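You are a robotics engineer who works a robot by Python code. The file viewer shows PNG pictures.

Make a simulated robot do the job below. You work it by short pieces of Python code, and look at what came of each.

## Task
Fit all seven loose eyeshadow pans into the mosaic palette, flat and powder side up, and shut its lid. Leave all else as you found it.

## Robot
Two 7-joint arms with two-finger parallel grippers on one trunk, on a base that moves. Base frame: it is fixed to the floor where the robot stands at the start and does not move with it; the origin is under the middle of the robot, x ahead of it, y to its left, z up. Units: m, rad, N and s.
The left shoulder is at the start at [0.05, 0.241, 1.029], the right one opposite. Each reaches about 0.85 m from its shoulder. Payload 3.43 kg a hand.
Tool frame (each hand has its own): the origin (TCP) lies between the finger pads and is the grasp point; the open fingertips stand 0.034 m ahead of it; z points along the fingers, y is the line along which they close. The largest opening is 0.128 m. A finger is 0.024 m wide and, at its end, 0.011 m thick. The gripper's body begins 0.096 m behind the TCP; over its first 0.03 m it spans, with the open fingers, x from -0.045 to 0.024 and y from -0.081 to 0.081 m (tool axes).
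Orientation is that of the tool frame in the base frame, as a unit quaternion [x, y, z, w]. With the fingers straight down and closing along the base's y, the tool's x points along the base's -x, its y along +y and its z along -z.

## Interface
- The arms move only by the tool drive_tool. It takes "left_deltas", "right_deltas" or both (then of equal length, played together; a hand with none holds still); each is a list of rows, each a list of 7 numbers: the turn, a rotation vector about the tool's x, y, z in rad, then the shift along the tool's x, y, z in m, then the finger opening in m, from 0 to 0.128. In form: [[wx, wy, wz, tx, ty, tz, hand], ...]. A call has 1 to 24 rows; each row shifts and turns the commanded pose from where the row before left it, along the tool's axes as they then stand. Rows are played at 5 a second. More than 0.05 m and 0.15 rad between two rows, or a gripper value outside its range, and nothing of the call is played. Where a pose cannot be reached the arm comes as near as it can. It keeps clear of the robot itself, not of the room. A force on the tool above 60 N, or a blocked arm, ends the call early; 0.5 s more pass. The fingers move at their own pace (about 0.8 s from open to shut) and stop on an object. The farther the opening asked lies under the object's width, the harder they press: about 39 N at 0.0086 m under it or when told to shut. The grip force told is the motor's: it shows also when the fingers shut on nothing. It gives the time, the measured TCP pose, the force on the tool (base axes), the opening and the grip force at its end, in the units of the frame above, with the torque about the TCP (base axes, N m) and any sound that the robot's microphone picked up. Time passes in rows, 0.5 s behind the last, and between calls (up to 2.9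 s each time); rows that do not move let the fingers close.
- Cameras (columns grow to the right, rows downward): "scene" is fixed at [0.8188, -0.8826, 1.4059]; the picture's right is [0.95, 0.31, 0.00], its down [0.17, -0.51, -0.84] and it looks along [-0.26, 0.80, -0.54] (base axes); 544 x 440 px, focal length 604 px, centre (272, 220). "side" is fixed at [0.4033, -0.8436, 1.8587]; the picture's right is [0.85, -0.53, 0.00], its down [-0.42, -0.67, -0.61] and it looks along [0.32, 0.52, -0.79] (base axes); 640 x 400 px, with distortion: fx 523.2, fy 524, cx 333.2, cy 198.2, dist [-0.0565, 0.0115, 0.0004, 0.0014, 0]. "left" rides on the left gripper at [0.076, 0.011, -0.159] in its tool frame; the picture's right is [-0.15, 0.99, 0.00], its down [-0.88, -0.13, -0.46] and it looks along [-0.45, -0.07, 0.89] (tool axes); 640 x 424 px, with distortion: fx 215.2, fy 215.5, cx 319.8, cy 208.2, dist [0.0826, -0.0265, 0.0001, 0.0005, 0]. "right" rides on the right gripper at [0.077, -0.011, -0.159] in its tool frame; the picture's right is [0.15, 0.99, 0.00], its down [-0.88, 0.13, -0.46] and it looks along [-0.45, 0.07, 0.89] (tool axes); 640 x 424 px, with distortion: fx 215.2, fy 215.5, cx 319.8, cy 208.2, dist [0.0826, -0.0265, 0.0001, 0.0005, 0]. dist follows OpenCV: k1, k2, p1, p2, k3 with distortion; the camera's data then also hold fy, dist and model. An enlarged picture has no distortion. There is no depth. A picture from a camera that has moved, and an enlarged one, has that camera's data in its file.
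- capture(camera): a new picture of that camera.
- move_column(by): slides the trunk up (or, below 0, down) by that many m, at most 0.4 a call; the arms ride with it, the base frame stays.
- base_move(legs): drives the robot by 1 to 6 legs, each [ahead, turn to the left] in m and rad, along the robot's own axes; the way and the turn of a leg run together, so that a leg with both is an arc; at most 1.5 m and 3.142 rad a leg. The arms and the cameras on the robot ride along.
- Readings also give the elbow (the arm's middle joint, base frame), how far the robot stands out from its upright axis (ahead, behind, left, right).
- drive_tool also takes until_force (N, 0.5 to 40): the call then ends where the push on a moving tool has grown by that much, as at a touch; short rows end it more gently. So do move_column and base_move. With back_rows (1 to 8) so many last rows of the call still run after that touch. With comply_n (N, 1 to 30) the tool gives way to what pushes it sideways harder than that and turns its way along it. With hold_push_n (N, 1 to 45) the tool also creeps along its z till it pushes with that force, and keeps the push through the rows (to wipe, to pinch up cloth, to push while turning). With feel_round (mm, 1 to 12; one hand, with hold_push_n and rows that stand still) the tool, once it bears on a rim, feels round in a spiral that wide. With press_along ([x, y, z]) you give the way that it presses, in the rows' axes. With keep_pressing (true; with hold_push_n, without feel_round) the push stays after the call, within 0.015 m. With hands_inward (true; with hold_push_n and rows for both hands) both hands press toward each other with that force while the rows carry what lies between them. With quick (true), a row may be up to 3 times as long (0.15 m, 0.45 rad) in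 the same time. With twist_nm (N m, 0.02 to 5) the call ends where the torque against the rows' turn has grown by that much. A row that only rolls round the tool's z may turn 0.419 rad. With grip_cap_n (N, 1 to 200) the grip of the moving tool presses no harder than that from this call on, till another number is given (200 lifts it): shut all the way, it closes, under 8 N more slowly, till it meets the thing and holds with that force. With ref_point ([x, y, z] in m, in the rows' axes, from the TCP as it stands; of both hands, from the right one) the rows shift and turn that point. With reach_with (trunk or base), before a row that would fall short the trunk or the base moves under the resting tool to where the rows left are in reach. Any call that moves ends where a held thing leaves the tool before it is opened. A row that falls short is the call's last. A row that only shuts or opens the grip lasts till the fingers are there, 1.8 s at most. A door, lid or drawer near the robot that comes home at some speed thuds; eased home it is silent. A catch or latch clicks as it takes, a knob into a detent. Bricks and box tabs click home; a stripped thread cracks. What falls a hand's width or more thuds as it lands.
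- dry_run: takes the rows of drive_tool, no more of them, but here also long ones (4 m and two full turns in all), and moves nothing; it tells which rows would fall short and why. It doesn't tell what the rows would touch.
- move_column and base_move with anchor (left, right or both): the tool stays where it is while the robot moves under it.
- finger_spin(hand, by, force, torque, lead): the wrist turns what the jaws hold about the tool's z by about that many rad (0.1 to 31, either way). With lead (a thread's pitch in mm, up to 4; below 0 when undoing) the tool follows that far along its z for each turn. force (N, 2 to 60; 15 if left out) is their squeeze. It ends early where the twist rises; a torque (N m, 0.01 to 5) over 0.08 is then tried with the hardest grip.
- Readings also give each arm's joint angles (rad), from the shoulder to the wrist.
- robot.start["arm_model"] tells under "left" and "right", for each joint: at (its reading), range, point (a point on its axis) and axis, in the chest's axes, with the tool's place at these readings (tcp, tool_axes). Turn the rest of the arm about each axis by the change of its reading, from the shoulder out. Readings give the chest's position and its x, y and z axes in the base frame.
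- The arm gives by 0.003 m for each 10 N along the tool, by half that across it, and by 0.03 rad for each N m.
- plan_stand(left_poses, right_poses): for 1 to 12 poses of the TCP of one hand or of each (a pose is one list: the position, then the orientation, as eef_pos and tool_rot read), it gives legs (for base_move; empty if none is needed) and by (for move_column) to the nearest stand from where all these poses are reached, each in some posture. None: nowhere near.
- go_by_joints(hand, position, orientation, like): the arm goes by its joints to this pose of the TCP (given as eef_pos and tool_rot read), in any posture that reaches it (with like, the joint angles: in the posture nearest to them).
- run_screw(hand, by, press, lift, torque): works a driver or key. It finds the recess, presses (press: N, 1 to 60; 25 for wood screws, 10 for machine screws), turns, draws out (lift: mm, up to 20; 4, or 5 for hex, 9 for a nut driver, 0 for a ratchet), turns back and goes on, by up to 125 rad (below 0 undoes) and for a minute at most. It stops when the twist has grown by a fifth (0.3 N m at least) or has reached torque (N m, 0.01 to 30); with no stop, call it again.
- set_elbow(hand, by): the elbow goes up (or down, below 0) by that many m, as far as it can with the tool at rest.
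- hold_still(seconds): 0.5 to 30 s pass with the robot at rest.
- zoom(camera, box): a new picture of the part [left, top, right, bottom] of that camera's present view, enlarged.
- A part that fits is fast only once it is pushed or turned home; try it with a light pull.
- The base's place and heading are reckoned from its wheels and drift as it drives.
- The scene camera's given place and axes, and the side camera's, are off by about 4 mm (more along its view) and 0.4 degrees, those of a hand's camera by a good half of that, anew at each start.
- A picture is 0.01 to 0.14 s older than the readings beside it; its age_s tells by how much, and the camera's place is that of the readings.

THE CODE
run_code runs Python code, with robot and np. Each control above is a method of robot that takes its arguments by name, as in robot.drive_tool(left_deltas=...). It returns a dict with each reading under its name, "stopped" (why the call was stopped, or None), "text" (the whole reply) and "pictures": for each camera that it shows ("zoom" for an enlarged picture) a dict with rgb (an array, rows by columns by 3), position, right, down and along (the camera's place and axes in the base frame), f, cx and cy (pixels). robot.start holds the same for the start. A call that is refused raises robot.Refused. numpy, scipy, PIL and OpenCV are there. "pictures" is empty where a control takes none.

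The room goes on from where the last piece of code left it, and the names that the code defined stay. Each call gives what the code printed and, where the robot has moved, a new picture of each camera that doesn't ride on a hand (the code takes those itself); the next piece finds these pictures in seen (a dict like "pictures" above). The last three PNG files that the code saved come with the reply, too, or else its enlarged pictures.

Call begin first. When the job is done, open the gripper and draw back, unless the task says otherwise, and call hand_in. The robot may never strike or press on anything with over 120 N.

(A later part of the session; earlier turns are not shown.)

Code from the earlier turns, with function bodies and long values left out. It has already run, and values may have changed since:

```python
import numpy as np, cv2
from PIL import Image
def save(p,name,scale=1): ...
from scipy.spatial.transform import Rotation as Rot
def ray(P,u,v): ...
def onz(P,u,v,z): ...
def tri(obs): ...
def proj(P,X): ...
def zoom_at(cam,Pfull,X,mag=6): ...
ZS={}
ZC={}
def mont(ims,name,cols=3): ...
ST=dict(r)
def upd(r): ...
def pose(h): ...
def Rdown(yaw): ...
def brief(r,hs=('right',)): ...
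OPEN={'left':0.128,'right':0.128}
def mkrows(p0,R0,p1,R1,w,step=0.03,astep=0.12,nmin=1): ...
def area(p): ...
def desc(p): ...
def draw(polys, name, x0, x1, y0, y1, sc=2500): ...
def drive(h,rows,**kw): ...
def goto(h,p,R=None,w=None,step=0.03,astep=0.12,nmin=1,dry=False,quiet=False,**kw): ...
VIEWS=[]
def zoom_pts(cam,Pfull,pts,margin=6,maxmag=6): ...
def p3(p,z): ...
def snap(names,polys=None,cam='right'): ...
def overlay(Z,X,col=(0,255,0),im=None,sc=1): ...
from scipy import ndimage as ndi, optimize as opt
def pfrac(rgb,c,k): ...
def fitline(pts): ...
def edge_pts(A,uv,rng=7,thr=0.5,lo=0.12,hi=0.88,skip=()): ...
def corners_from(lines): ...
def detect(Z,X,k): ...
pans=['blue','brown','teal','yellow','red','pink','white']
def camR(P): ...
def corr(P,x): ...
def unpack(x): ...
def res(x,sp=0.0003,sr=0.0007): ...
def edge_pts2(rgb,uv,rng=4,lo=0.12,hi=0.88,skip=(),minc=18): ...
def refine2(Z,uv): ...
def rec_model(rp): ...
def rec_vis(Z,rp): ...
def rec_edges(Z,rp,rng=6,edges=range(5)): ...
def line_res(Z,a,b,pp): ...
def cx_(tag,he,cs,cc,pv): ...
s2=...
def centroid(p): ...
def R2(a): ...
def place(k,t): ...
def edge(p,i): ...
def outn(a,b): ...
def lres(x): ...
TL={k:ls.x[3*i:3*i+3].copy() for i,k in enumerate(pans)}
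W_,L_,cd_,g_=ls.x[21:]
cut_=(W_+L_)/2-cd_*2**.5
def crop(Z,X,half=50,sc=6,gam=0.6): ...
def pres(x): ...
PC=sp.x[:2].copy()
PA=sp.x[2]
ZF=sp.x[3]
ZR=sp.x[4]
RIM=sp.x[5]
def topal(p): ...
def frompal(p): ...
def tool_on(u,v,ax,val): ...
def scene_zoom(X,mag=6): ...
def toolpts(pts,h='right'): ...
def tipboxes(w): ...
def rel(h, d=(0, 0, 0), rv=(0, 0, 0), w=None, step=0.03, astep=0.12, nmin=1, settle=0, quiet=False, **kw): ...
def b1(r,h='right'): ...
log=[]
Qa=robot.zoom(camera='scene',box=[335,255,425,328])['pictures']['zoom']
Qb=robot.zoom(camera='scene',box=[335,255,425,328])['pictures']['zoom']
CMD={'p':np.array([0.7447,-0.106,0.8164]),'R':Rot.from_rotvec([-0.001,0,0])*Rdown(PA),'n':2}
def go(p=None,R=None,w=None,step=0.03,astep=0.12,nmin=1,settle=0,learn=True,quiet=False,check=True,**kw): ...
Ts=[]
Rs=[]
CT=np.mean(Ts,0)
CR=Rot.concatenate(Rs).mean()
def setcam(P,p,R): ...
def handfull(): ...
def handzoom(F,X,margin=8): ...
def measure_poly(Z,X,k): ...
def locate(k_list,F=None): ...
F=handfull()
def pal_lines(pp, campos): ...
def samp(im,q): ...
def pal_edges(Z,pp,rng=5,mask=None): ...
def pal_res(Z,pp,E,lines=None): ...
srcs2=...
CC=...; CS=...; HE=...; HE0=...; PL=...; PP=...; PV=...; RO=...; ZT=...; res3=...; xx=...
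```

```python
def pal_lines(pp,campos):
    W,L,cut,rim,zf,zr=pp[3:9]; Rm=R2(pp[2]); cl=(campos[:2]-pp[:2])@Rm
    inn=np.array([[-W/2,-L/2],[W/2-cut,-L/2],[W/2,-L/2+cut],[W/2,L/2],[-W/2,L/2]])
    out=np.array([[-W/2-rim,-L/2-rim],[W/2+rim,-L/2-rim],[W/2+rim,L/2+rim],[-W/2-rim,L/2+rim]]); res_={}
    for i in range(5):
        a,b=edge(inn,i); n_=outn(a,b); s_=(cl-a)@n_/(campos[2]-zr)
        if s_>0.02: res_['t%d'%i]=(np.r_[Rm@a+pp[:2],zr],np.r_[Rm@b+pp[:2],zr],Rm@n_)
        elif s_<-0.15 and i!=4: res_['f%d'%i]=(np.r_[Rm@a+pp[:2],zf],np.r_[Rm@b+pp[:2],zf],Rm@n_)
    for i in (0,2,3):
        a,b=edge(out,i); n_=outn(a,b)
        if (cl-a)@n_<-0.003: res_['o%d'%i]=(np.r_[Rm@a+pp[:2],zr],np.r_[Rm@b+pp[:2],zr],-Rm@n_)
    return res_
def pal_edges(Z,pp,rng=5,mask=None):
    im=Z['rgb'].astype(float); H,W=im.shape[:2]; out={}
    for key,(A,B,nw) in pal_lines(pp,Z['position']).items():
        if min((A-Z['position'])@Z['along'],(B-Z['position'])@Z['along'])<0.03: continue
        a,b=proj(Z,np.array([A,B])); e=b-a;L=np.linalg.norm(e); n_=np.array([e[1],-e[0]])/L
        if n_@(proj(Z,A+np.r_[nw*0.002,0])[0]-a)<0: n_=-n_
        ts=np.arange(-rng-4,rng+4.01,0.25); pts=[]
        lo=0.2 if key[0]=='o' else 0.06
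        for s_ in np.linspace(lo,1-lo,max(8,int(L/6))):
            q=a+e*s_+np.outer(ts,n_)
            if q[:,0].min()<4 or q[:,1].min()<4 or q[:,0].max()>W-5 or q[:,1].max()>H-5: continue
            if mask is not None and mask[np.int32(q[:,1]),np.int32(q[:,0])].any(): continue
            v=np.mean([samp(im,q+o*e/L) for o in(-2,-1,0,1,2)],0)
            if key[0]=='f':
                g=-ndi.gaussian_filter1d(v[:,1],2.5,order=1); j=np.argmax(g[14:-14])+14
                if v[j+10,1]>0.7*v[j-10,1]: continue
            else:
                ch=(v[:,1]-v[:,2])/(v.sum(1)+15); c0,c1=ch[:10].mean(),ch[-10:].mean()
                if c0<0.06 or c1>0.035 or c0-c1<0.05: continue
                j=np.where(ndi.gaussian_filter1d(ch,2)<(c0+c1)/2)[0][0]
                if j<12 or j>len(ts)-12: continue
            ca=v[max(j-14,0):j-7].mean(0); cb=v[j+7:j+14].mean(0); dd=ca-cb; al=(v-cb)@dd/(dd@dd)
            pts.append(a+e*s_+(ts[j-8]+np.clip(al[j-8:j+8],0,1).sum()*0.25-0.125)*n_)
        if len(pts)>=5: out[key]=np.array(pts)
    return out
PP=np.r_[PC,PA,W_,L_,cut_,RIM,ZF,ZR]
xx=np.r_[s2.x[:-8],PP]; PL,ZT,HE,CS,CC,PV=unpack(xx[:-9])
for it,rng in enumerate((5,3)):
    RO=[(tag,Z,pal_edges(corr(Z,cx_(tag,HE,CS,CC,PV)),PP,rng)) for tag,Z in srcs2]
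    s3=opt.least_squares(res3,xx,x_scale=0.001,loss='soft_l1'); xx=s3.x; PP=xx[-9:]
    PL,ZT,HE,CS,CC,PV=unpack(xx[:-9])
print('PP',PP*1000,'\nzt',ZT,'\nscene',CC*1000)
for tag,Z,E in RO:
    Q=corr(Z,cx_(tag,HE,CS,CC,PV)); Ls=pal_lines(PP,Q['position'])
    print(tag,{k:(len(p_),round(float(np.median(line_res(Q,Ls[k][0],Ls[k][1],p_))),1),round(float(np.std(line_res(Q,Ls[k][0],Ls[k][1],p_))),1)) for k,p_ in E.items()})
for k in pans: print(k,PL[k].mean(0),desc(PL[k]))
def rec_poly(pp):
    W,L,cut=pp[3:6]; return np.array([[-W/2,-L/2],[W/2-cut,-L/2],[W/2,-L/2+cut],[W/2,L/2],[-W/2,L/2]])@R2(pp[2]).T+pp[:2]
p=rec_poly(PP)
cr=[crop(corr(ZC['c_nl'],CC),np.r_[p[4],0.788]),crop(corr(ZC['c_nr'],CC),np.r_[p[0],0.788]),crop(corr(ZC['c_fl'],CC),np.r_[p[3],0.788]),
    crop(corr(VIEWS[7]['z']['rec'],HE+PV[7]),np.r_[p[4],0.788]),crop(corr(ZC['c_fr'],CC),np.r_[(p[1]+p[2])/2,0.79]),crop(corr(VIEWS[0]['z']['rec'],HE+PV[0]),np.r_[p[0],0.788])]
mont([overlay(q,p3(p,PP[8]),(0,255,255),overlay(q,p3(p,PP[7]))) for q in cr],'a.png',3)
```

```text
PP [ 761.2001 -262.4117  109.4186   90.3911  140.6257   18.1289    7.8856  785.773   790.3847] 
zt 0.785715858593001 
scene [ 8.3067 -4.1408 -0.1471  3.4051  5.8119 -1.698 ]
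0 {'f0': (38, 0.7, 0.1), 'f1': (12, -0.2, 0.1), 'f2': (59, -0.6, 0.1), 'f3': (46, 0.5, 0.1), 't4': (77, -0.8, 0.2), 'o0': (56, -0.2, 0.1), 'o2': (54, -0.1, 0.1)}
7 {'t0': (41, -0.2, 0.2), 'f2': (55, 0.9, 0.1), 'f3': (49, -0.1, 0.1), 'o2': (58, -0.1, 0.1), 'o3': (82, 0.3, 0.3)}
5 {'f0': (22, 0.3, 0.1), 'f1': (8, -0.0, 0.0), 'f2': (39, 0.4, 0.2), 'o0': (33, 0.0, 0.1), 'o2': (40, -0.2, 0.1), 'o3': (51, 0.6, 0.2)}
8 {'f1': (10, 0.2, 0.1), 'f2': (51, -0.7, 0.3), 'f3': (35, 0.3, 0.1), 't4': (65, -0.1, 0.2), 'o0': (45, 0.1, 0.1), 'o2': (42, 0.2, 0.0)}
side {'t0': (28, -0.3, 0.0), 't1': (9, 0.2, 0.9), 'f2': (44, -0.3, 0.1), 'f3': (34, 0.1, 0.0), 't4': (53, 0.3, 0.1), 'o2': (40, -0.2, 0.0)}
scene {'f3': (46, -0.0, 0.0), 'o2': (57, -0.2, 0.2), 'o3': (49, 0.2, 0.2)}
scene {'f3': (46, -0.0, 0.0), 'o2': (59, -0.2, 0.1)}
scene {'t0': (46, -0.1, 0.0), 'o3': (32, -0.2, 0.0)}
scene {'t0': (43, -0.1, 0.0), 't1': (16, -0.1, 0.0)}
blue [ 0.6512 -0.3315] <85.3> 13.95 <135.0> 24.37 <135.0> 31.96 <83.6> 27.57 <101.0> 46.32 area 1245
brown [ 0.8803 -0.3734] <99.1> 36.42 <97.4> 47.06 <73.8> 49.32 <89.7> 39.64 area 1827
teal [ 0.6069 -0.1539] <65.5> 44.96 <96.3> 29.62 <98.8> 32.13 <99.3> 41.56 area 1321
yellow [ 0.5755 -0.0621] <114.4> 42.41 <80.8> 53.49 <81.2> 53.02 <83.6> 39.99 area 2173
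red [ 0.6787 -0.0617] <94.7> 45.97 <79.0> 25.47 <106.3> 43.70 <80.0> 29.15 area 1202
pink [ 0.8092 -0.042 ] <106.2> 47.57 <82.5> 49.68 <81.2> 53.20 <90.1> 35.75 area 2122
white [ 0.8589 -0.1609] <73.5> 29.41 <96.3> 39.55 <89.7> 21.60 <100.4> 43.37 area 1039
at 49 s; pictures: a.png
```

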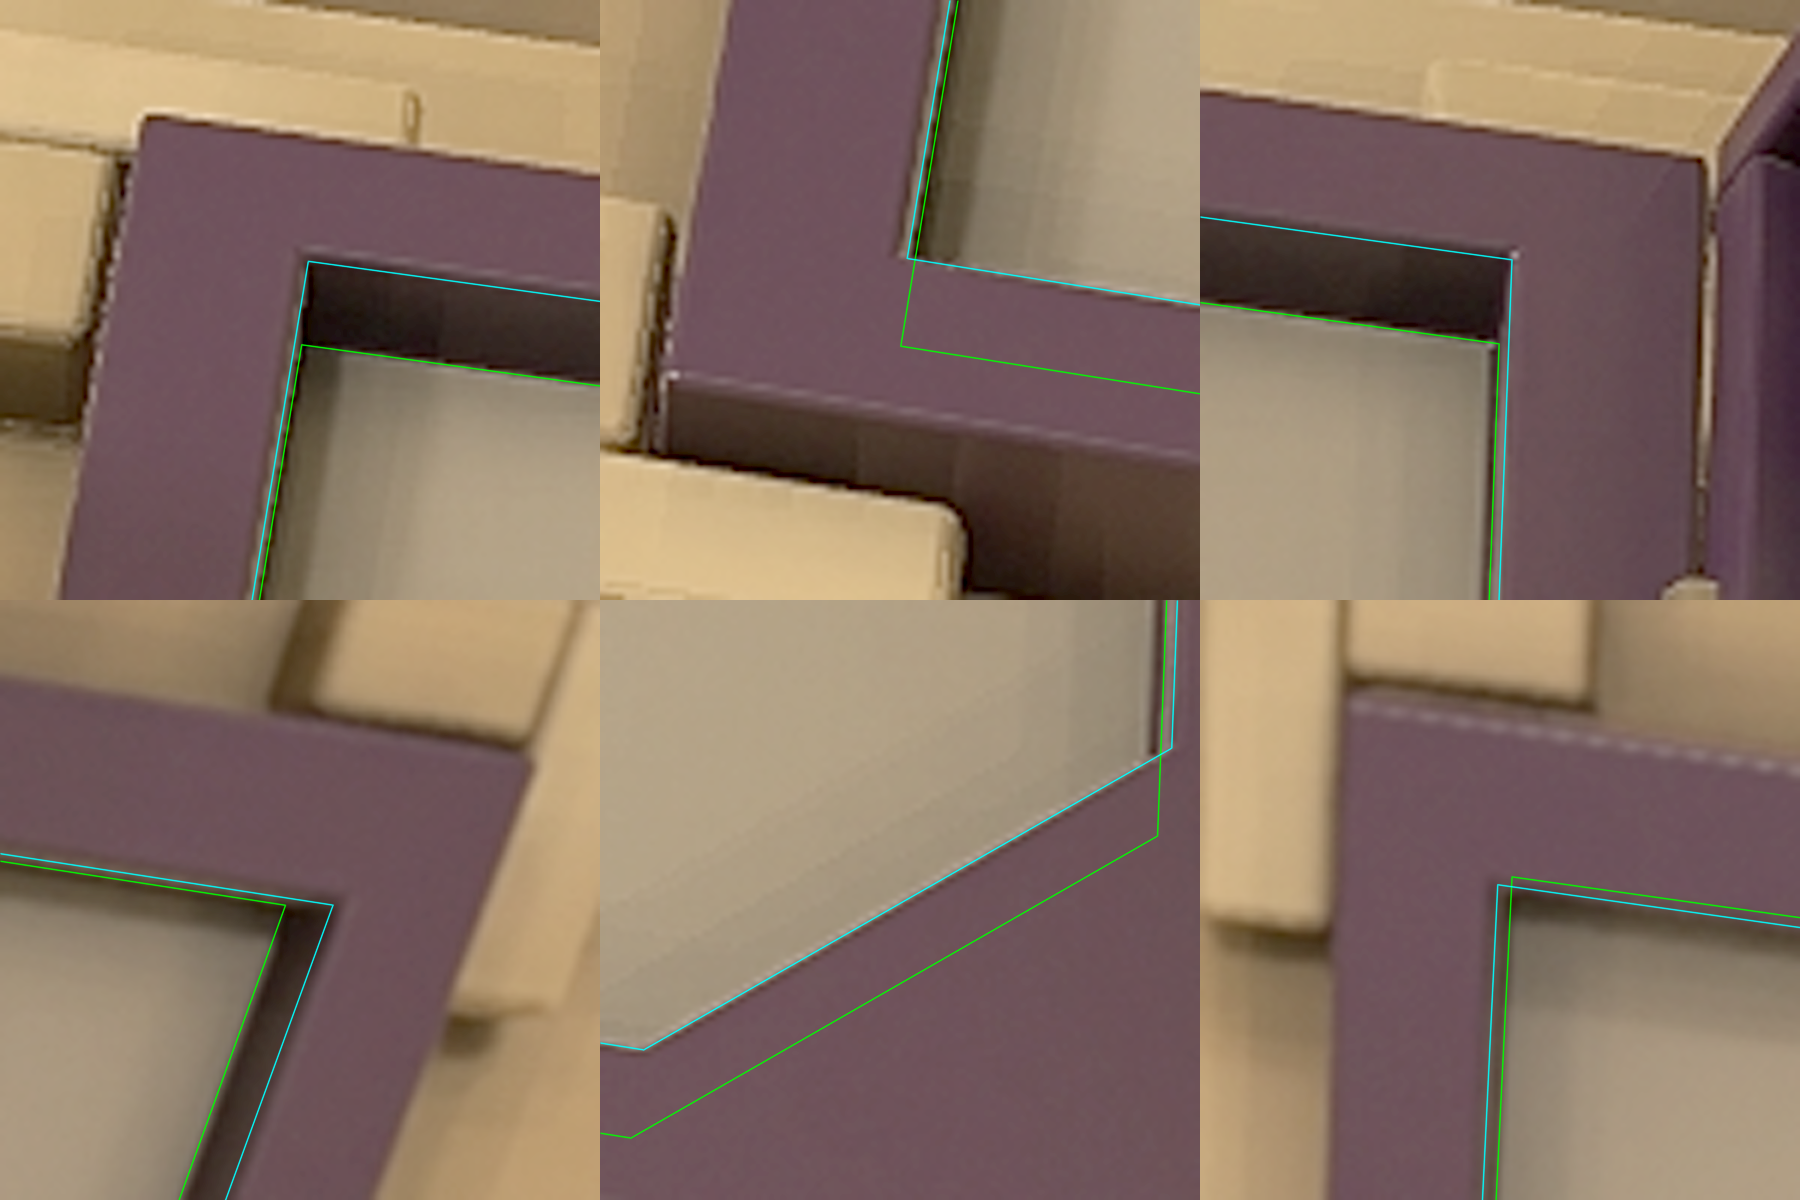

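```python
PC=PP[:2].copy();PA=PP[2];ZF=PP[7];ZR=PP[8]; TH=0.0081; TIP=0.0354
C0s={k:centroid(PL[k]) for k in pans}; SH={k:PL[k]-C0s[k] for k in pans}
POSE={k:(np.r_[C0s[k],ZT],Rot.identity()) for k in pans}
def pan_pts(k,T): return T[0]+T[1].apply(p3(SH[k],0))
def offset_poly(p,d):
    return corners_from([(outn(*edge(p,i)),outn(*edge(p,i))@p[i]+d) for i in range(len(p))])
OUT={k:offset_poly(SH[k],0.0007) for k in pans}
def occluded(campos,X,w=None,m=0.0006):
    w=ST['right_grip_width'] if w is None else w
    X=np.atleast_2d(X); Ri=CMD['R'].inv(); a=Ri.apply(X-CMD['p']); c_=Ri.apply(campos-CMD['p'])
    d=c_-a; d/=np.linalg.norm(d,axis=1)[:,None]; s_=np.r_[np.arange(0.002,0.03,0.001),np.arange(0.03,0.185,0.003)]
    Q=a[:,None]+s_[None,:,None]*d[:,None]; x,y,z=Q[...,0],np.abs(Q[...,1]),Q[...,2]
    fin=(np.abs(x)<0.0127+m)&(y>w/2-m)&(y<w/2+np.where(z>0.012,0.0125,0.018)+m)&(z<TIP+m)&(z>-0.1)
    body=(np.abs(x)<0.0245+m)&(y<0.066)&(z<-0.094)&(z>-0.15)
    return (fin|body).any(1)
def pan_edges(Z,k,T,rng=4,m=0.0006,extra=None):
    X=pan_pts(k,T); uv=proj(Z,X); E=edge_pts2(Z['rgb'],uv,rng,0.1,0.9,minc=12 if k=='brown' else 16); out={}
    for i,pts in enumerate(E):
        if len(pts)==0: continue
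        a,b=edge(uv,i); s_=(pts-a)@(b-a)/((b-a)@(b-a)); A,B=edge(X,i); Xs=A+s_[:,None]*(B-A)
        ok=~occluded(Z['position'],Xs,m=m)
        if extra is not None: ok&=~extra(Z['position'],Xs)
        if ok.sum()>=4: out[i]=pts[ok]
    return out
def pan_res(Z,k,T,E):
    X=pan_pts(k,T)
    return np.concatenate([line_res(Z,*edge(X,i),pts)*min(1,(6/len(pts))**0.5) for i,pts in E.items()]+[np.zeros(0)])
def Tadd(T,x): return (T[0]+x[:3],Rot.from_rotvec(x[3:6])*T[1])
def coarse(Z,k,T):
    # shift the guess so that it sits on the coloured patch
    uv=proj(Z,pan_pts(k,T)); u,v=np.int32(uv.mean(0)); rgb=Z['rgb']; c_=np.median(rgb[v-6:v+7,u-6:u+7].reshape(-1,3),0).astype(float)
    A=pfrac(rgb,c_,k); lab,_=ndi.label(ndi.binary_opening(ndi.gaussian_filter(A,1)>(0.6 if k=='white' else 0.5),iterations=2)); mk=lab==lab[v,u]
    sd=ndi.distance_transform_edt(~mk)-ndi.distance_transform_edt(mk)
    X=pan_pts(k,T); s_=np.linspace(0.1,0.9,15)[:,None]; Xs=np.vstack([edge(X,i)[0]*(1-s_)+edge(X,i)[1]*s_ for i in range(len(X))])
    Ls=T[1].inv().apply(Xs-T[0])[~occluded(Z['position'],Xs,m=0.0)]
    def f(x):
        T2=Tadd(T,np.r_[x[:3],0,0,x[3]]); q=proj(Z,T2[0]+T2[1].apply(Ls))
        return np.r_[ndi.map_coordinates(sd,[q[:,1],q[:,0]],order=1,mode='nearest'),x[2]/0.001]
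    x=opt.least_squares(f,np.zeros(4),x_scale=[.001,.001,.001,.02],loss='soft_l1',f_scale=2,diff_step=None).x
    return Tadd(T,np.r_[x[:3],0,0,x[3]])
def fit_pan(Z,k,T,tilt=0.1,sz=0.01,do_coarse=True):
    if do_coarse: T=coarse(Z,k,T)
    for rng in (6,3):
        E=pan_edges(Z,k,T,rng); rv0=T[1].as_rotvec(); up=T[1].apply([0,0,1])
        s_=opt.least_squares(lambda x:np.r_[pan_res(Z,k,Tadd(T,x),E)/0.4,Tadd(T,x)[1].apply([0,0,1])[:2]/tilt,x[2]/sz,x[:2]/0.02],np.zeros(6),x_scale=[.001]*3+[.02]*3,loss='cauchy')
        T=Tadd(T,s_.x)
    X=pan_pts(k,T)
    return T,E,{i:(len(p_),round(float(np.median(line_res(Z,*edge(X,i),p_))),1)) for i,p_ in E.items()}
def intool(T): return (CMD['R'].inv().apply(T[0]-CMD['p']),CMD['R'].inv()*T[1])
def fromtool(G): return (CMD['p']+CMD['R'].apply(G[0]),CMD['R']*G[1])
def yawof(R): M=R.as_matrix(); return np.arctan2(M[1,0],M[0,0])
def look_pan(k,T,name=None,**kw):
    F=handfull(); Z=handzoom(F,pan_pts(k,T),margin=14); T,E,info=fit_pan(Z,k,T,**kw); G=intool(T)
    print(k,'world',T[0],'yaw %.2f'%np.degrees(yawof(T[1])),'tilt deg',np.degrees(T[1].apply([0,0,1])[:2]).round(2),'| in tool mm',(G[0]*1000).round(2),'depth %.2f'%((TIP-G[0][2])*1000),info)
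    if name:
        im=overlay(Z,pan_pts(k,T),sc=1.5); Image.fromarray(im).save(name)
    return T
PAIR={'blue':(0,3),'brown':(0,2),'teal':(0,2),'yellow':(1,3),'red':(1,3),'pink':(1,3),'white':(0,2)}
def grasp_plan(k,yaw_near,shift=0.0,pair=None):
    # yaw of the tool in the pan's frame, the grip centre in the pan's frame, the width
    i,j=pair or PAIR[k]; P=OUT[k]; n_=outn(*edge(P,i))-outn(*edge(P,j)); n_/=np.linalg.norm(n_)
    yaw=np.arctan2(-n_[0],n_[1]); yaw+=np.pi*np.round((yaw_near-yaw)/np.pi)
    ax=np.array([-np.cos(yaw),-np.sin(yaw)]); ay=np.array([-np.sin(yaw),np.cos(yaw)])
    Q=np.c_[P@ax,P@ay]; pts=np.vstack([np.linspace(*edge(Q,e),200) for e in range(len(Q))]); sel=pts[np.abs(pts[:,0]-shift)<=0.012]
    lo,hi=sel[sel[:,1].argmin()],sel[sel[:,1].argmax()]
    return yaw,shift*ax+(lo[1]+hi[1])/2*ay,hi[1]-lo[1],(lo[0],hi[0])
for k in pans:
    rot=PA+TL[k][2]; g=grasp_plan(k,PA-rot); print(k,'pick yaw %.1f place yaw %.1f'%(np.degrees(g[0]),np.degrees(g[0]+rot)),g[1]*1000,'w %.1f'%(g[2]*1000),'contacts x',np.round(g[3],4))
r=go([0.745,-0.105,0.97])
r=go([0.74,-0.09,0.97],Rdown(np.radians(-140)),w=0.065,astep=0.14)
r=go([0.74,-0.09,0.97],Rdown(np.radians(-290)),astep=0.14)
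```

```text
blue pick yaw 2.2 place yaw 9.5 [ 0.0507 -1.3373] w 49.3 contacts x [ 0.0029 -0.0119]
brown pick yaw 16.0 place yaw 1.8 [ 0.3203 -1.1203] w 46.1 contacts x [-0.012  -0.0119]
teal pick yaw 33.2 place yaw 5.0 [-0.68    1.0374] w 39.5 contacts x [0.0118 0.0118]
yellow pick yaw -94.4 place yaw 5.0 [-0.9041  0.0693] w 51.6 contacts x [0.012  0.0118]
red pick yaw -75.0 place yaw 9.4 [0.3571 0.0958] w 46.7 contacts x [-0.0111 -0.0119]
pink pick yaw 69.5 place yaw 1.8 [-1.2048  0.4496] w 53.1 contacts x [-0.0119 -0.0119]
white pick yaw -99.3 place yaw 9.6 [-1.0357  0.1694] w 43.3 contacts x [-0.008  -0.0119]
t=50.8 p [ 0.7465 -0.105   0.9698] yaw 6.30 z [-0.0002  0.004 ] F [-0.7, 0.0, -0.7] w 0.0396 g 0.1 stop None
     err mm [ 1.5  0.  -0.2] mrad [ 5.   0.2 -0.1]
t=55.1 p [ 0.7404 -0.0913  0.9686] yaw -140.12 z [-0.0051  0.0024] F [-0.9, -0.1, -0.3] w 0.0646 g 0.1 stop None
     err mm [ 0.4 -1.3 -1.4] mrad [ 2.4  5.1 -2.1]
t=59.2 p [ 0.739  -0.0911  0.9687] yaw 69.80 z [ 0.0056 -0.001 ] F [-0.6, 0.0, 0.1] w 0.0646 g 0.1 stop None
     err mm [-1.  -1.1 -1.3] mrad [-1.  -5.6 -3.6]
at 59 s; pictures: scene, side
```

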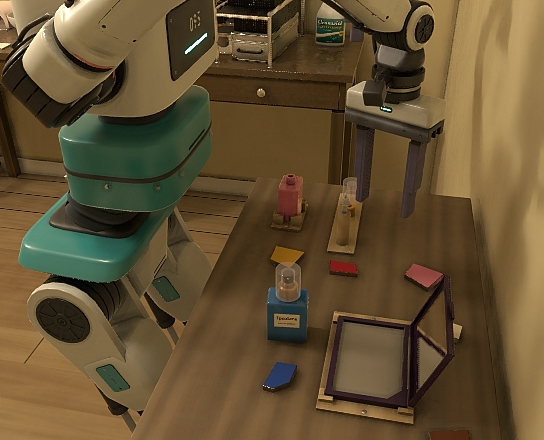

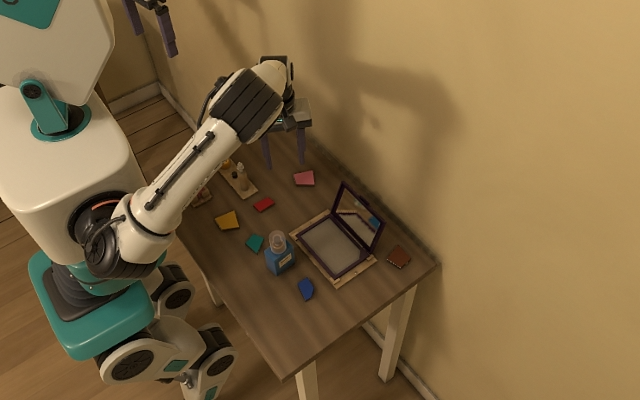

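```python
print(ST['right_joint angles'],ST['right_elbow'])
def grasp_pose(T,g,depth):
    R=Rdown(yawof(T[1])+g[0]); p=T[0]+T[1].apply(np.r_[g[1],0]); p[2]=T[0][2]+TIP-depth
    return p,R
k='pink'; g=grasp_plan(k,np.radians(70),0.006); print(g)
p,R=grasp_pose(POSE[k],g,0.0035)
r=go([p[0],p[1],0.95],R,w=g[2]+0.010)
r=go(p+[0,0,0.014],R,step=0.02,settle=2)
print(ST['right_joint angles'],ST['right_elbow'])
T=look_pan(k,POSE[k],'a.png',tilt=0.003)
print('offset',(T[0]-POSE[k][0])*1000)
```

```text
[2.304, 0.162, -2.396, 1.67, -0.766, 1.0, 2.964] [0.593, -0.3094, 1.3553]
(np.float64(1.2136169143455442), array([-0.0033, -0.0052]), np.float64(0.0521513246719148), (np.float64(-0.005747617417051692), np.float64(-0.005991592566314917)))
t=60.6 p [ 0.8087 -0.0473  0.9488] yaw 69.48 z [0.0016 0.0011] F [0.0, 0.3, 0.8] w 0.0625 g 0.0 stop None
     err mm [ 1.3  0.  -1.2] mrad [ 1.1 -1.6 -1. ]
t=62.5 p [ 0.8084 -0.0465  0.8317] yaw 69.48 z [0.0016 0.0011] F [-0.3, -0.1, -0.2] w 0.0625 g 0.0 stop None
     err mm [1.  0.8 0.1] mrad [ 1.1 -1.6 -1. ]
[1.868, -0.045, -2.464, 1.194, -0.82, 0.934, 2.866] [0.6482, -0.2427, 1.2347]
pink world [ 0.8103 -0.0426  0.7863] yaw 0.03 tilt deg [ 0.14 -1.07] | in tool mm [-5.29 -0.94 45.38] depth -9.98 {0: (90, 0.0), 1: (85, 0.0), 2: (93, -0.0), 3: (60, -0.1)}
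offset [-0.4105 -0.4056  0.5389]
at 63 s; pictures: scene, side, a.png
```

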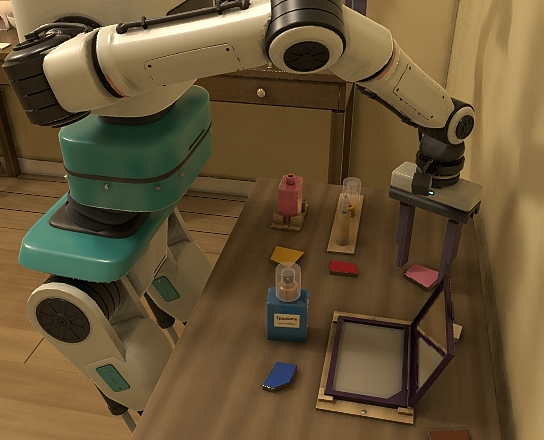

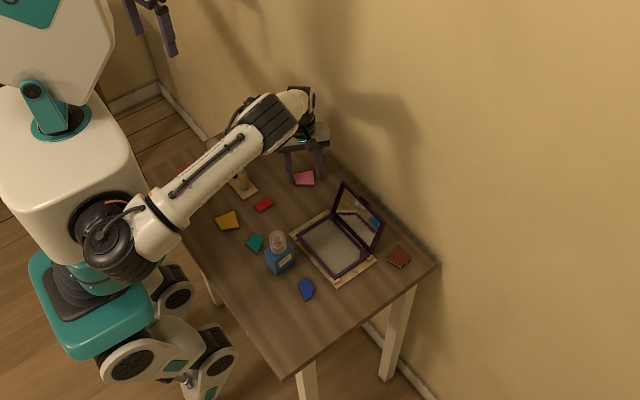

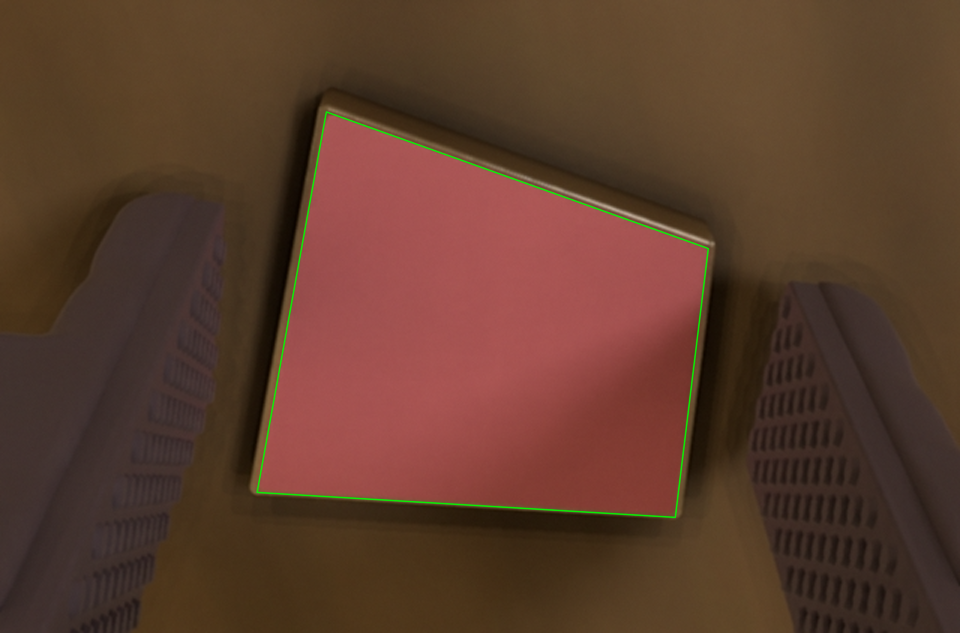

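```python
def rob(r_): return np.sign(r_)*np.sqrt(np.log1p(r_*r_))
def fit_pan(Z,k,T,tilt=0.1,sz=0.01,do_coarse=True,extra=None):
    if do_coarse: T=coarse(Z,k,T)
    z0=T[0][2]
    for rng in (6,3):
        E=pan_edges(Z,k,T,rng,extra=extra)
        pri=lambda x:np.r_[Tadd(T,x)[1].apply([0,0,1])[:2]/tilt,(T[0][2]+x[2]-z0)/sz,x[:2]/0.02]
        s_=opt.least_squares(lambda x:np.r_[rob(pan_res(Z,k,Tadd(T,x),E)/(2.0 if rng==6 else 0.7)),pri(x)],np.zeros(6),x_scale=[.001]*3+[.02]*3)
        T=Tadd(T,s_.x)
    X=pan_pts(k,T)
    return T,E,{i:(len(p_),round(float(np.median(line_res(Z,*edge(X,i),p_))),1)) for i,p_ in E.items()}
T=look_pan(k,POSE[k],tilt=0.001)
p,R=grasp_pose(T,g,0.0035)
r=go(p,R,step=0.004,settle=2,learn=False)
T=look_pan(k,T,'a.png',tilt=0.001); Tf=look_pan(k,T)
Q=scene_zoom(T[0]); save(Q,'b.png',1.5)
```

```text
pink world [ 0.8102 -0.0428  0.7869] yaw -0.12 tilt deg [-0.01 -0.02] | in tool mm [-5.09 -0.94 44.76] depth -9.36 {0: (90, -0.3), 1: (85, 0.2), 2: (93, -0.4), 3: (59, 0.2)}
t=63.8 p [ 0.8067 -0.0491  0.8186] yaw 69.48 z [0.0016 0.0011] F [0.6, 0.2, -0.1] w 0.0625 g 0.1 stop None
     err mm [-0.2 -1.2 -0.2] mrad [ 1.1 -1.6  1.2]
pink world [ 0.8111 -0.0429  0.7876] yaw -0.20 tilt deg [-0.02 -0.03] | in tool mm [-6.17 -2.21 31.21] depth 4.19 {0: (92, -0.5), 1: (86, 0.3), 2: (95, -0.5), 3: (60, 0.3)}
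pink world [ 0.8113 -0.0426  0.7865] yaw 0.05 tilt deg [ 0.1  -1.65] | in tool mm [-6.55 -2.22 32.28] depth 3.12 {0: (92, 0.1), 1: (86, 0.0), 2: (94, -0.0), 3: (60, -0.1)}
at 64 s; pictures: scene, side, a.png, b.png
```

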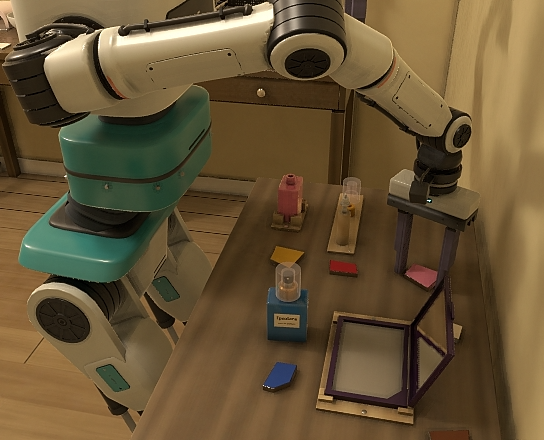

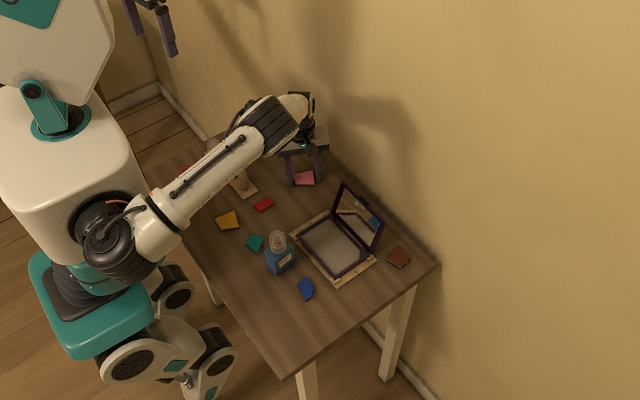

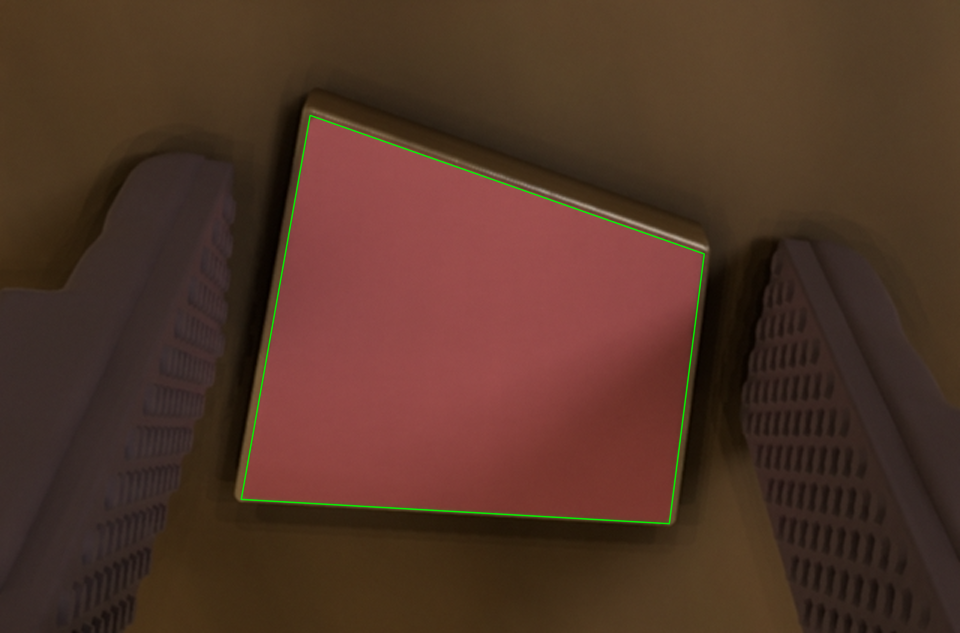

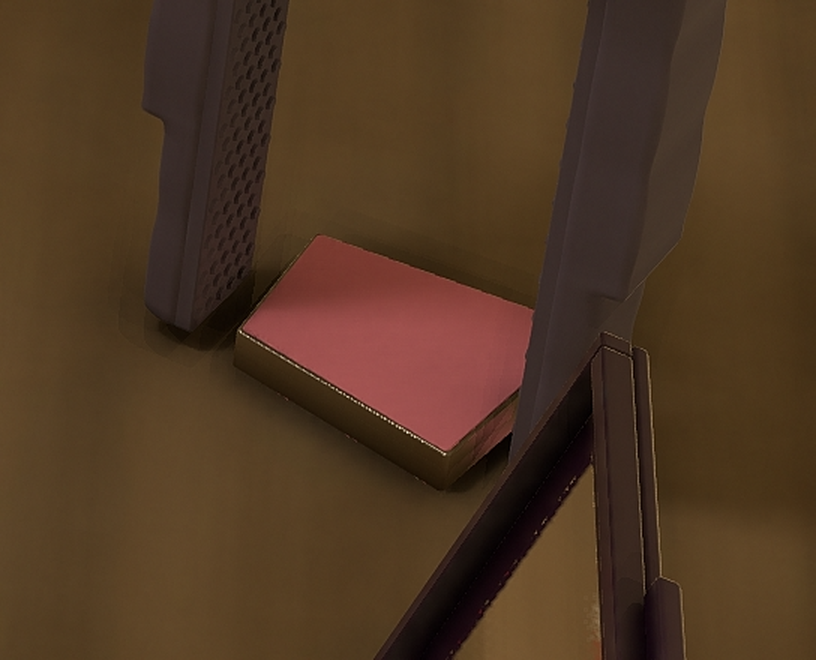

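```python
r=go(w=0.0,nmin=3,settle=2,grip_cap_n=10)
T=look_pan(k,T,tilt=0.001); Tf=look_pan(k,T)
G=intool(T)
r=go(CMD['p']+[0,0,0.015],step=0.004,settle=2,learn=False)
T=look_pan(k,fromtool(G),'a.png',tilt=0.001); Tf=look_pan(k,T)
Q=scene_zoom(T[0]); Image.fromarray(overlay(Q,pan_pts(k,T),sc=1.5)).save('b.png')
```

```text
t=66.0 p [ 0.8067 -0.0491  0.8185] yaw 69.48 z [0.0016 0.0011] F [-0.3, -0.5, 0.0] w 0.0513 g 10.3 stop None
     err mm [-0.2 -1.2 -0.3] mrad [ 1.1 -1.6  1.2]
pink world [ 0.8104 -0.0426  0.7871] yaw -0.04 tilt deg [-0.03 -0.04] | in tool mm [-6.2  -1.39 31.65] depth 3.75 {0: (91, -0.7), 1: (54, 0.5), 2: (94, -0.8), 3: (59, 4.6)}
pink world [ 0.8112 -0.041   0.7825] yaw 0.40 tilt deg [-1.07 -5.36] | in tool mm [-7.98 -1.6  36.28] depth -0.88 {0: (90, 0.1), 1: (68, -0.1), 2: (93, -0.0), 3: (61, 0.1)}
t=67.3 p [ 0.8071 -0.047   0.8346] yaw 69.48 z [0.0016 0.0011] F [-1.0, 0.4, 0.2] w 0.0513 g 9.8 stop None
     err mm [0.2 0.9 0.8] mrad [ 1.1 -1.6  1.2]
pink world [ 0.8103 -0.0427  0.8023] yaw 0.06 tilt deg [-0.03 -0.04] | in tool mm [-6.12 -1.4  31.51] depth 3.89 {0: (92, -0.7), 1: (57, 0.6), 2: (94, -1.0), 3: (60, 4.3)}
pink world [ 0.8112 -0.0411  0.7975] yaw 0.48 tilt deg [-1.22 -5.43] | in tool mm [-7.94 -1.61 36.31] depth -0.91 {0: (90, 0.1), 1: (70, -0.0), 2: (94, -0.0), 3: (61, -0.0)}
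at 67 s; pictures: scene, side, a.png, b.png
```

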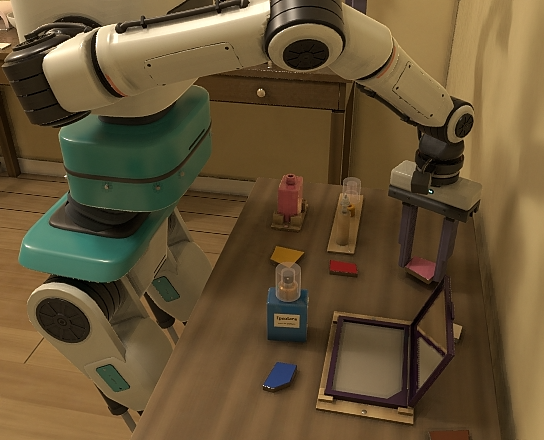

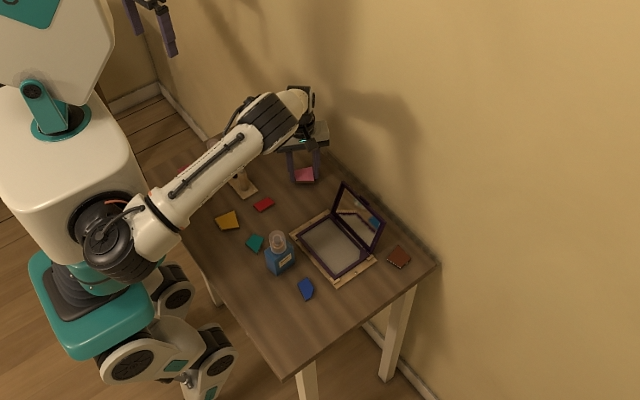

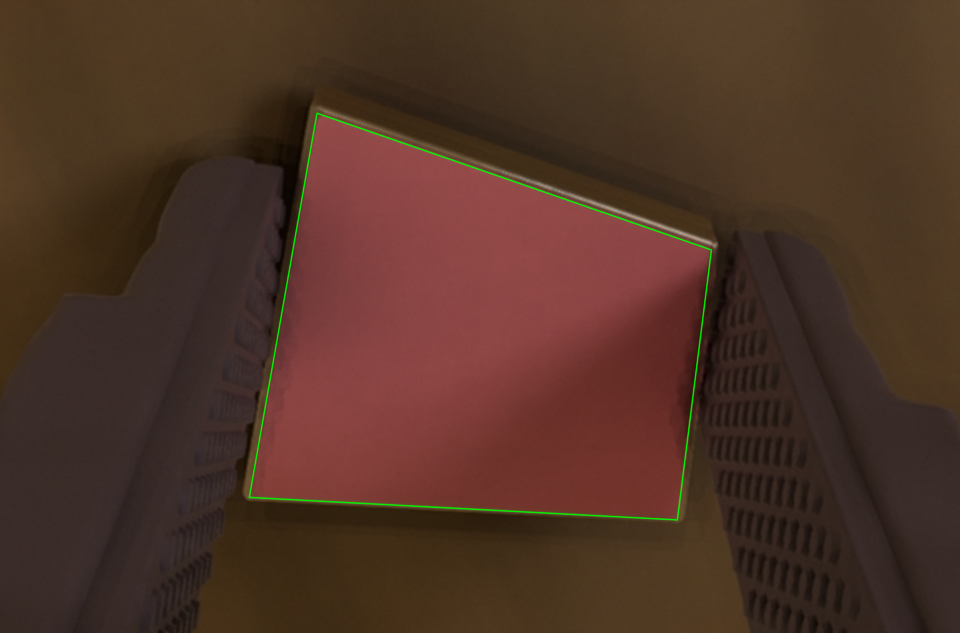

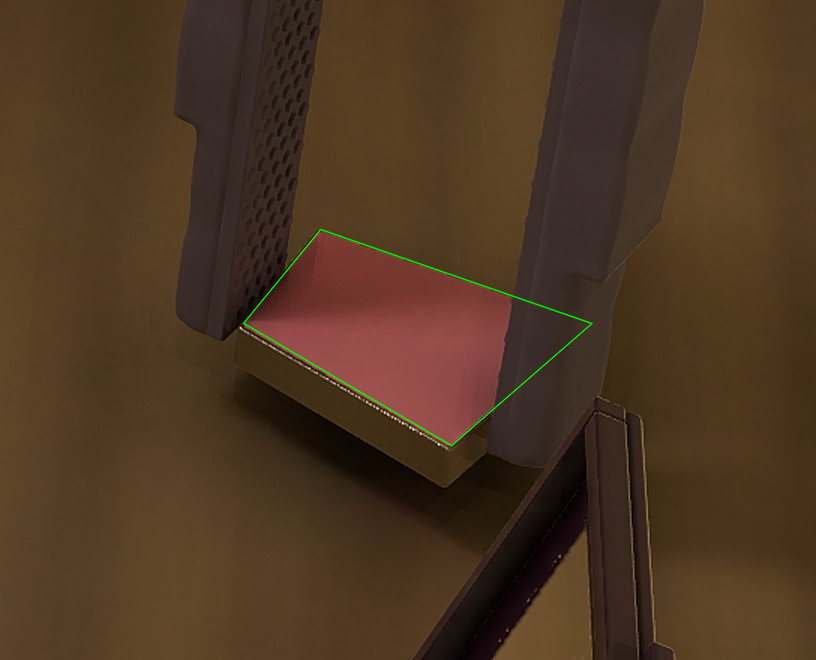

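```python
def edge_pts3(rgb,uv,rng=4,lo=0.1,hi=0.9,minc=0.035):
    im=rgb.astype(float); out=[];cn=uv.mean(0); H,W=im.shape[:2]
    for i in range(len(uv)):
        a,b=edge(uv,i); e=b-a;L=np.linalg.norm(e); n_=np.array([e[1],-e[0]])/L
        if n_@(a-cn)<0:n_=-n_
        pts=[];ts=np.arange(-rng-4,rng+4.01,0.25)
        for s_ in np.linspace(lo,hi,max(8,int(L/4))):
            q=a+e*s_+np.outer(ts,n_)
            if q[:,0].min()<4 or q[:,1].min()<4 or q[:,0].max()>W-5 or q[:,1].max()>H-5: continue
            v=np.mean([samp(im,q+o*e/L) for o in(-2,-1,0,1,2)],0); ch=v/(v.sum(1)[:,None]+1e-6)
            d=np.linalg.norm(ch-ch[:10].mean(0),axis=1); j=np.where(d>minc)[0]
            if len(j)==0 or j[0]<10 or j[0]>len(d)-12: continue
            j=j[0]; j=np.where(d>0.5*d[j:j+12].max())[0][0]
            if j<12 or j>len(d)-10: continue
            ca=v[j-12:j-7].mean(0); dd=np.linalg.norm(v[j-8:j+9]-ca,axis=1); 
            thr=0.5*dd.max(); j2=np.where(dd>thr)[0][0]
            if j2==0: continue
            pts.append(a+e*s_+(ts[j-8+j2-1]+0.25*(thr-dd[j2-1])/(dd[j2]-dd[j2-1]))*n_)
        out.append(np.array(pts))
    return out
def pan_edges(Z,k,T,rng=4,m=0.0006,extra=None):
    X=pan_pts(k,T); uv=proj(Z,X); out={}
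    E=edge_pts2(Z['rgb'],uv,rng,0.1,0.9,minc=22) if k=='white' else edge_pts3(Z['rgb'],uv,rng,minc=0.03)
    for i,pts in enumerate(E):
        if len(pts)==0: continue
        a,b=edge(uv,i); s_=(pts-a)@(b-a)/((b-a)@(b-a)); A,B=edge(X,i); Xs=A+s_[:,None]*(B-A)
        ok=~occluded(Z['position'],Xs,m=m)
        if extra is not None: ok&=~extra(Z['position'],Xs)
        if ok.sum()>=4: out[i]=pts[ok]
    return out
T=look_pan(k,T,tilt=0.001); Tf=look_pan(k,T)
G=intool(T)
def target(k,du=0,dv=0,dth=0,h=0.0):
    return (np.r_[frompal(TL[k][:2]+[du,dv])[0],ZF+TH+h],Rot.from_euler('z',PA+TL[k][2]+dth))
def tool_for(Tt,G):
    # level tool that puts the held pan at Tt
    Tn=fromtool(G); R=Rot.from_euler('z',yawof(Tt[1]*Tn[1].inv()))*CMD['R']
    R=Rdown(yawof(R*Rdown(0).inv()))
    return Tt[0]-R.apply(G[0]),R
r=go([0.80,-0.05,0.97],step=0.02)
r=go([0.74,-0.1,0.97],Rdown(np.radians(-215)),astep=0.1)
r=go([0.74,-0.14,0.97],Rdown(np.radians(-100)),astep=0.1)
p,R=tool_for(target(k,-0.002,-0.002,h=0.012),G)
r=go([p[0],p[1],0.97],R,astep=0.1)
r=go(p,R,step=0.015,settle=2)
print(ST['right_joint angles'],ST['right_elbow'])
T=look_pan(k,fromtool(G),tilt=0.001)
F=handfull(); Z=handzoom(F,p3(rec_poly(PP),ZR),margin=12); Image.fromarray(overlay(Z,p3(rec_poly(PP),ZR),sc=2)).save('a.png')
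Q=scene_zoom(T[0]); Image.fromarray(overlay(Q,pan_pts(k,T),sc=1.5)).save('b.png')
```

```text
pink world [ 0.8102 -0.0429  0.8026] yaw 0.32 tilt deg [-0.01 -0.01] | in tool mm [-5.83 -1.35 31.17] depth 4.23 {0: (69, -0.0), 1: (48, 0.2), 2: (71, -0.3), 3: (39, 0.5)}
pink world [ 0.8104 -0.0425  0.8014] yaw 0.45 tilt deg [-0.41 -1.31] | in tool mm [-6.3  -1.39 32.36] depth 3.04 {0: (68, 0.3), 1: (48, 0.1), 2: (71, 0.1), 3: (43, -0.2)}
t=69.1 p [ 0.8007 -0.0497  0.9711] yaw 69.48 z [0.0033 0.0023] F [1.1, 0.7, 0.2] w 0.0513 g 9.8 stop None
     err mm [0.7 0.3 1.1] mrad [ 2.3 -3.3  1.2]
t=72.3 p [ 0.74   -0.0988  0.9689] yaw 145.09 z [-0.0038  0.0012] F [-0.1, 0.4, -0.8] w 0.0513 g 10.1 stop None
     err mm [ 0.   1.2 -1.1] mrad [1.2 3.8 1.5]
t=76.9 p [ 0.7397 -0.1395  0.9694] yaw -99.82 z [0.0018 0.0041] F [-0.4, -0.1, -0.4] w 0.0513 g 9.8 stop None
     err mm [-0.3  0.5 -0.6] mrad [ 4.1 -1.8  3.2]
t=80.8 p [ 0.7725 -0.2189  0.9705] yaw 1.38 z [0.002 0.002] F [-0.4, 0.1, -0.3] w 0.0513 g 10.3 stop None
     err mm [ 0.8 -0.5  0.5] mrad [ 2. -2.  0.]
t=83.1 p [ 0.7698 -0.2192  0.8372] yaw 1.26 z [0.002 0.002] F [0.5, 0.1, -0.4] w 0.0513 g 9.6 stop None
     err mm [-1.9 -0.8  0.2] mrad [ 2. -2. -2.]
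[1.669, 0.7, -1.979, 1.695, -1.538, 1.218, -2.094] [0.6187, -0.4575, 1.1762]
pink world [ 0.7774 -0.2198  0.806 ] yaw -67.94 tilt deg [-0.02  0.01] | in tool mm [-5.88 -1.42 31.08] depth 4.32 {0: (69, -0.3), 1: (46, 0.2), 2: (71, -0.3), 3: (44, 0.4)}
at 83 s; pictures: scene, side, a.png, b.png
```

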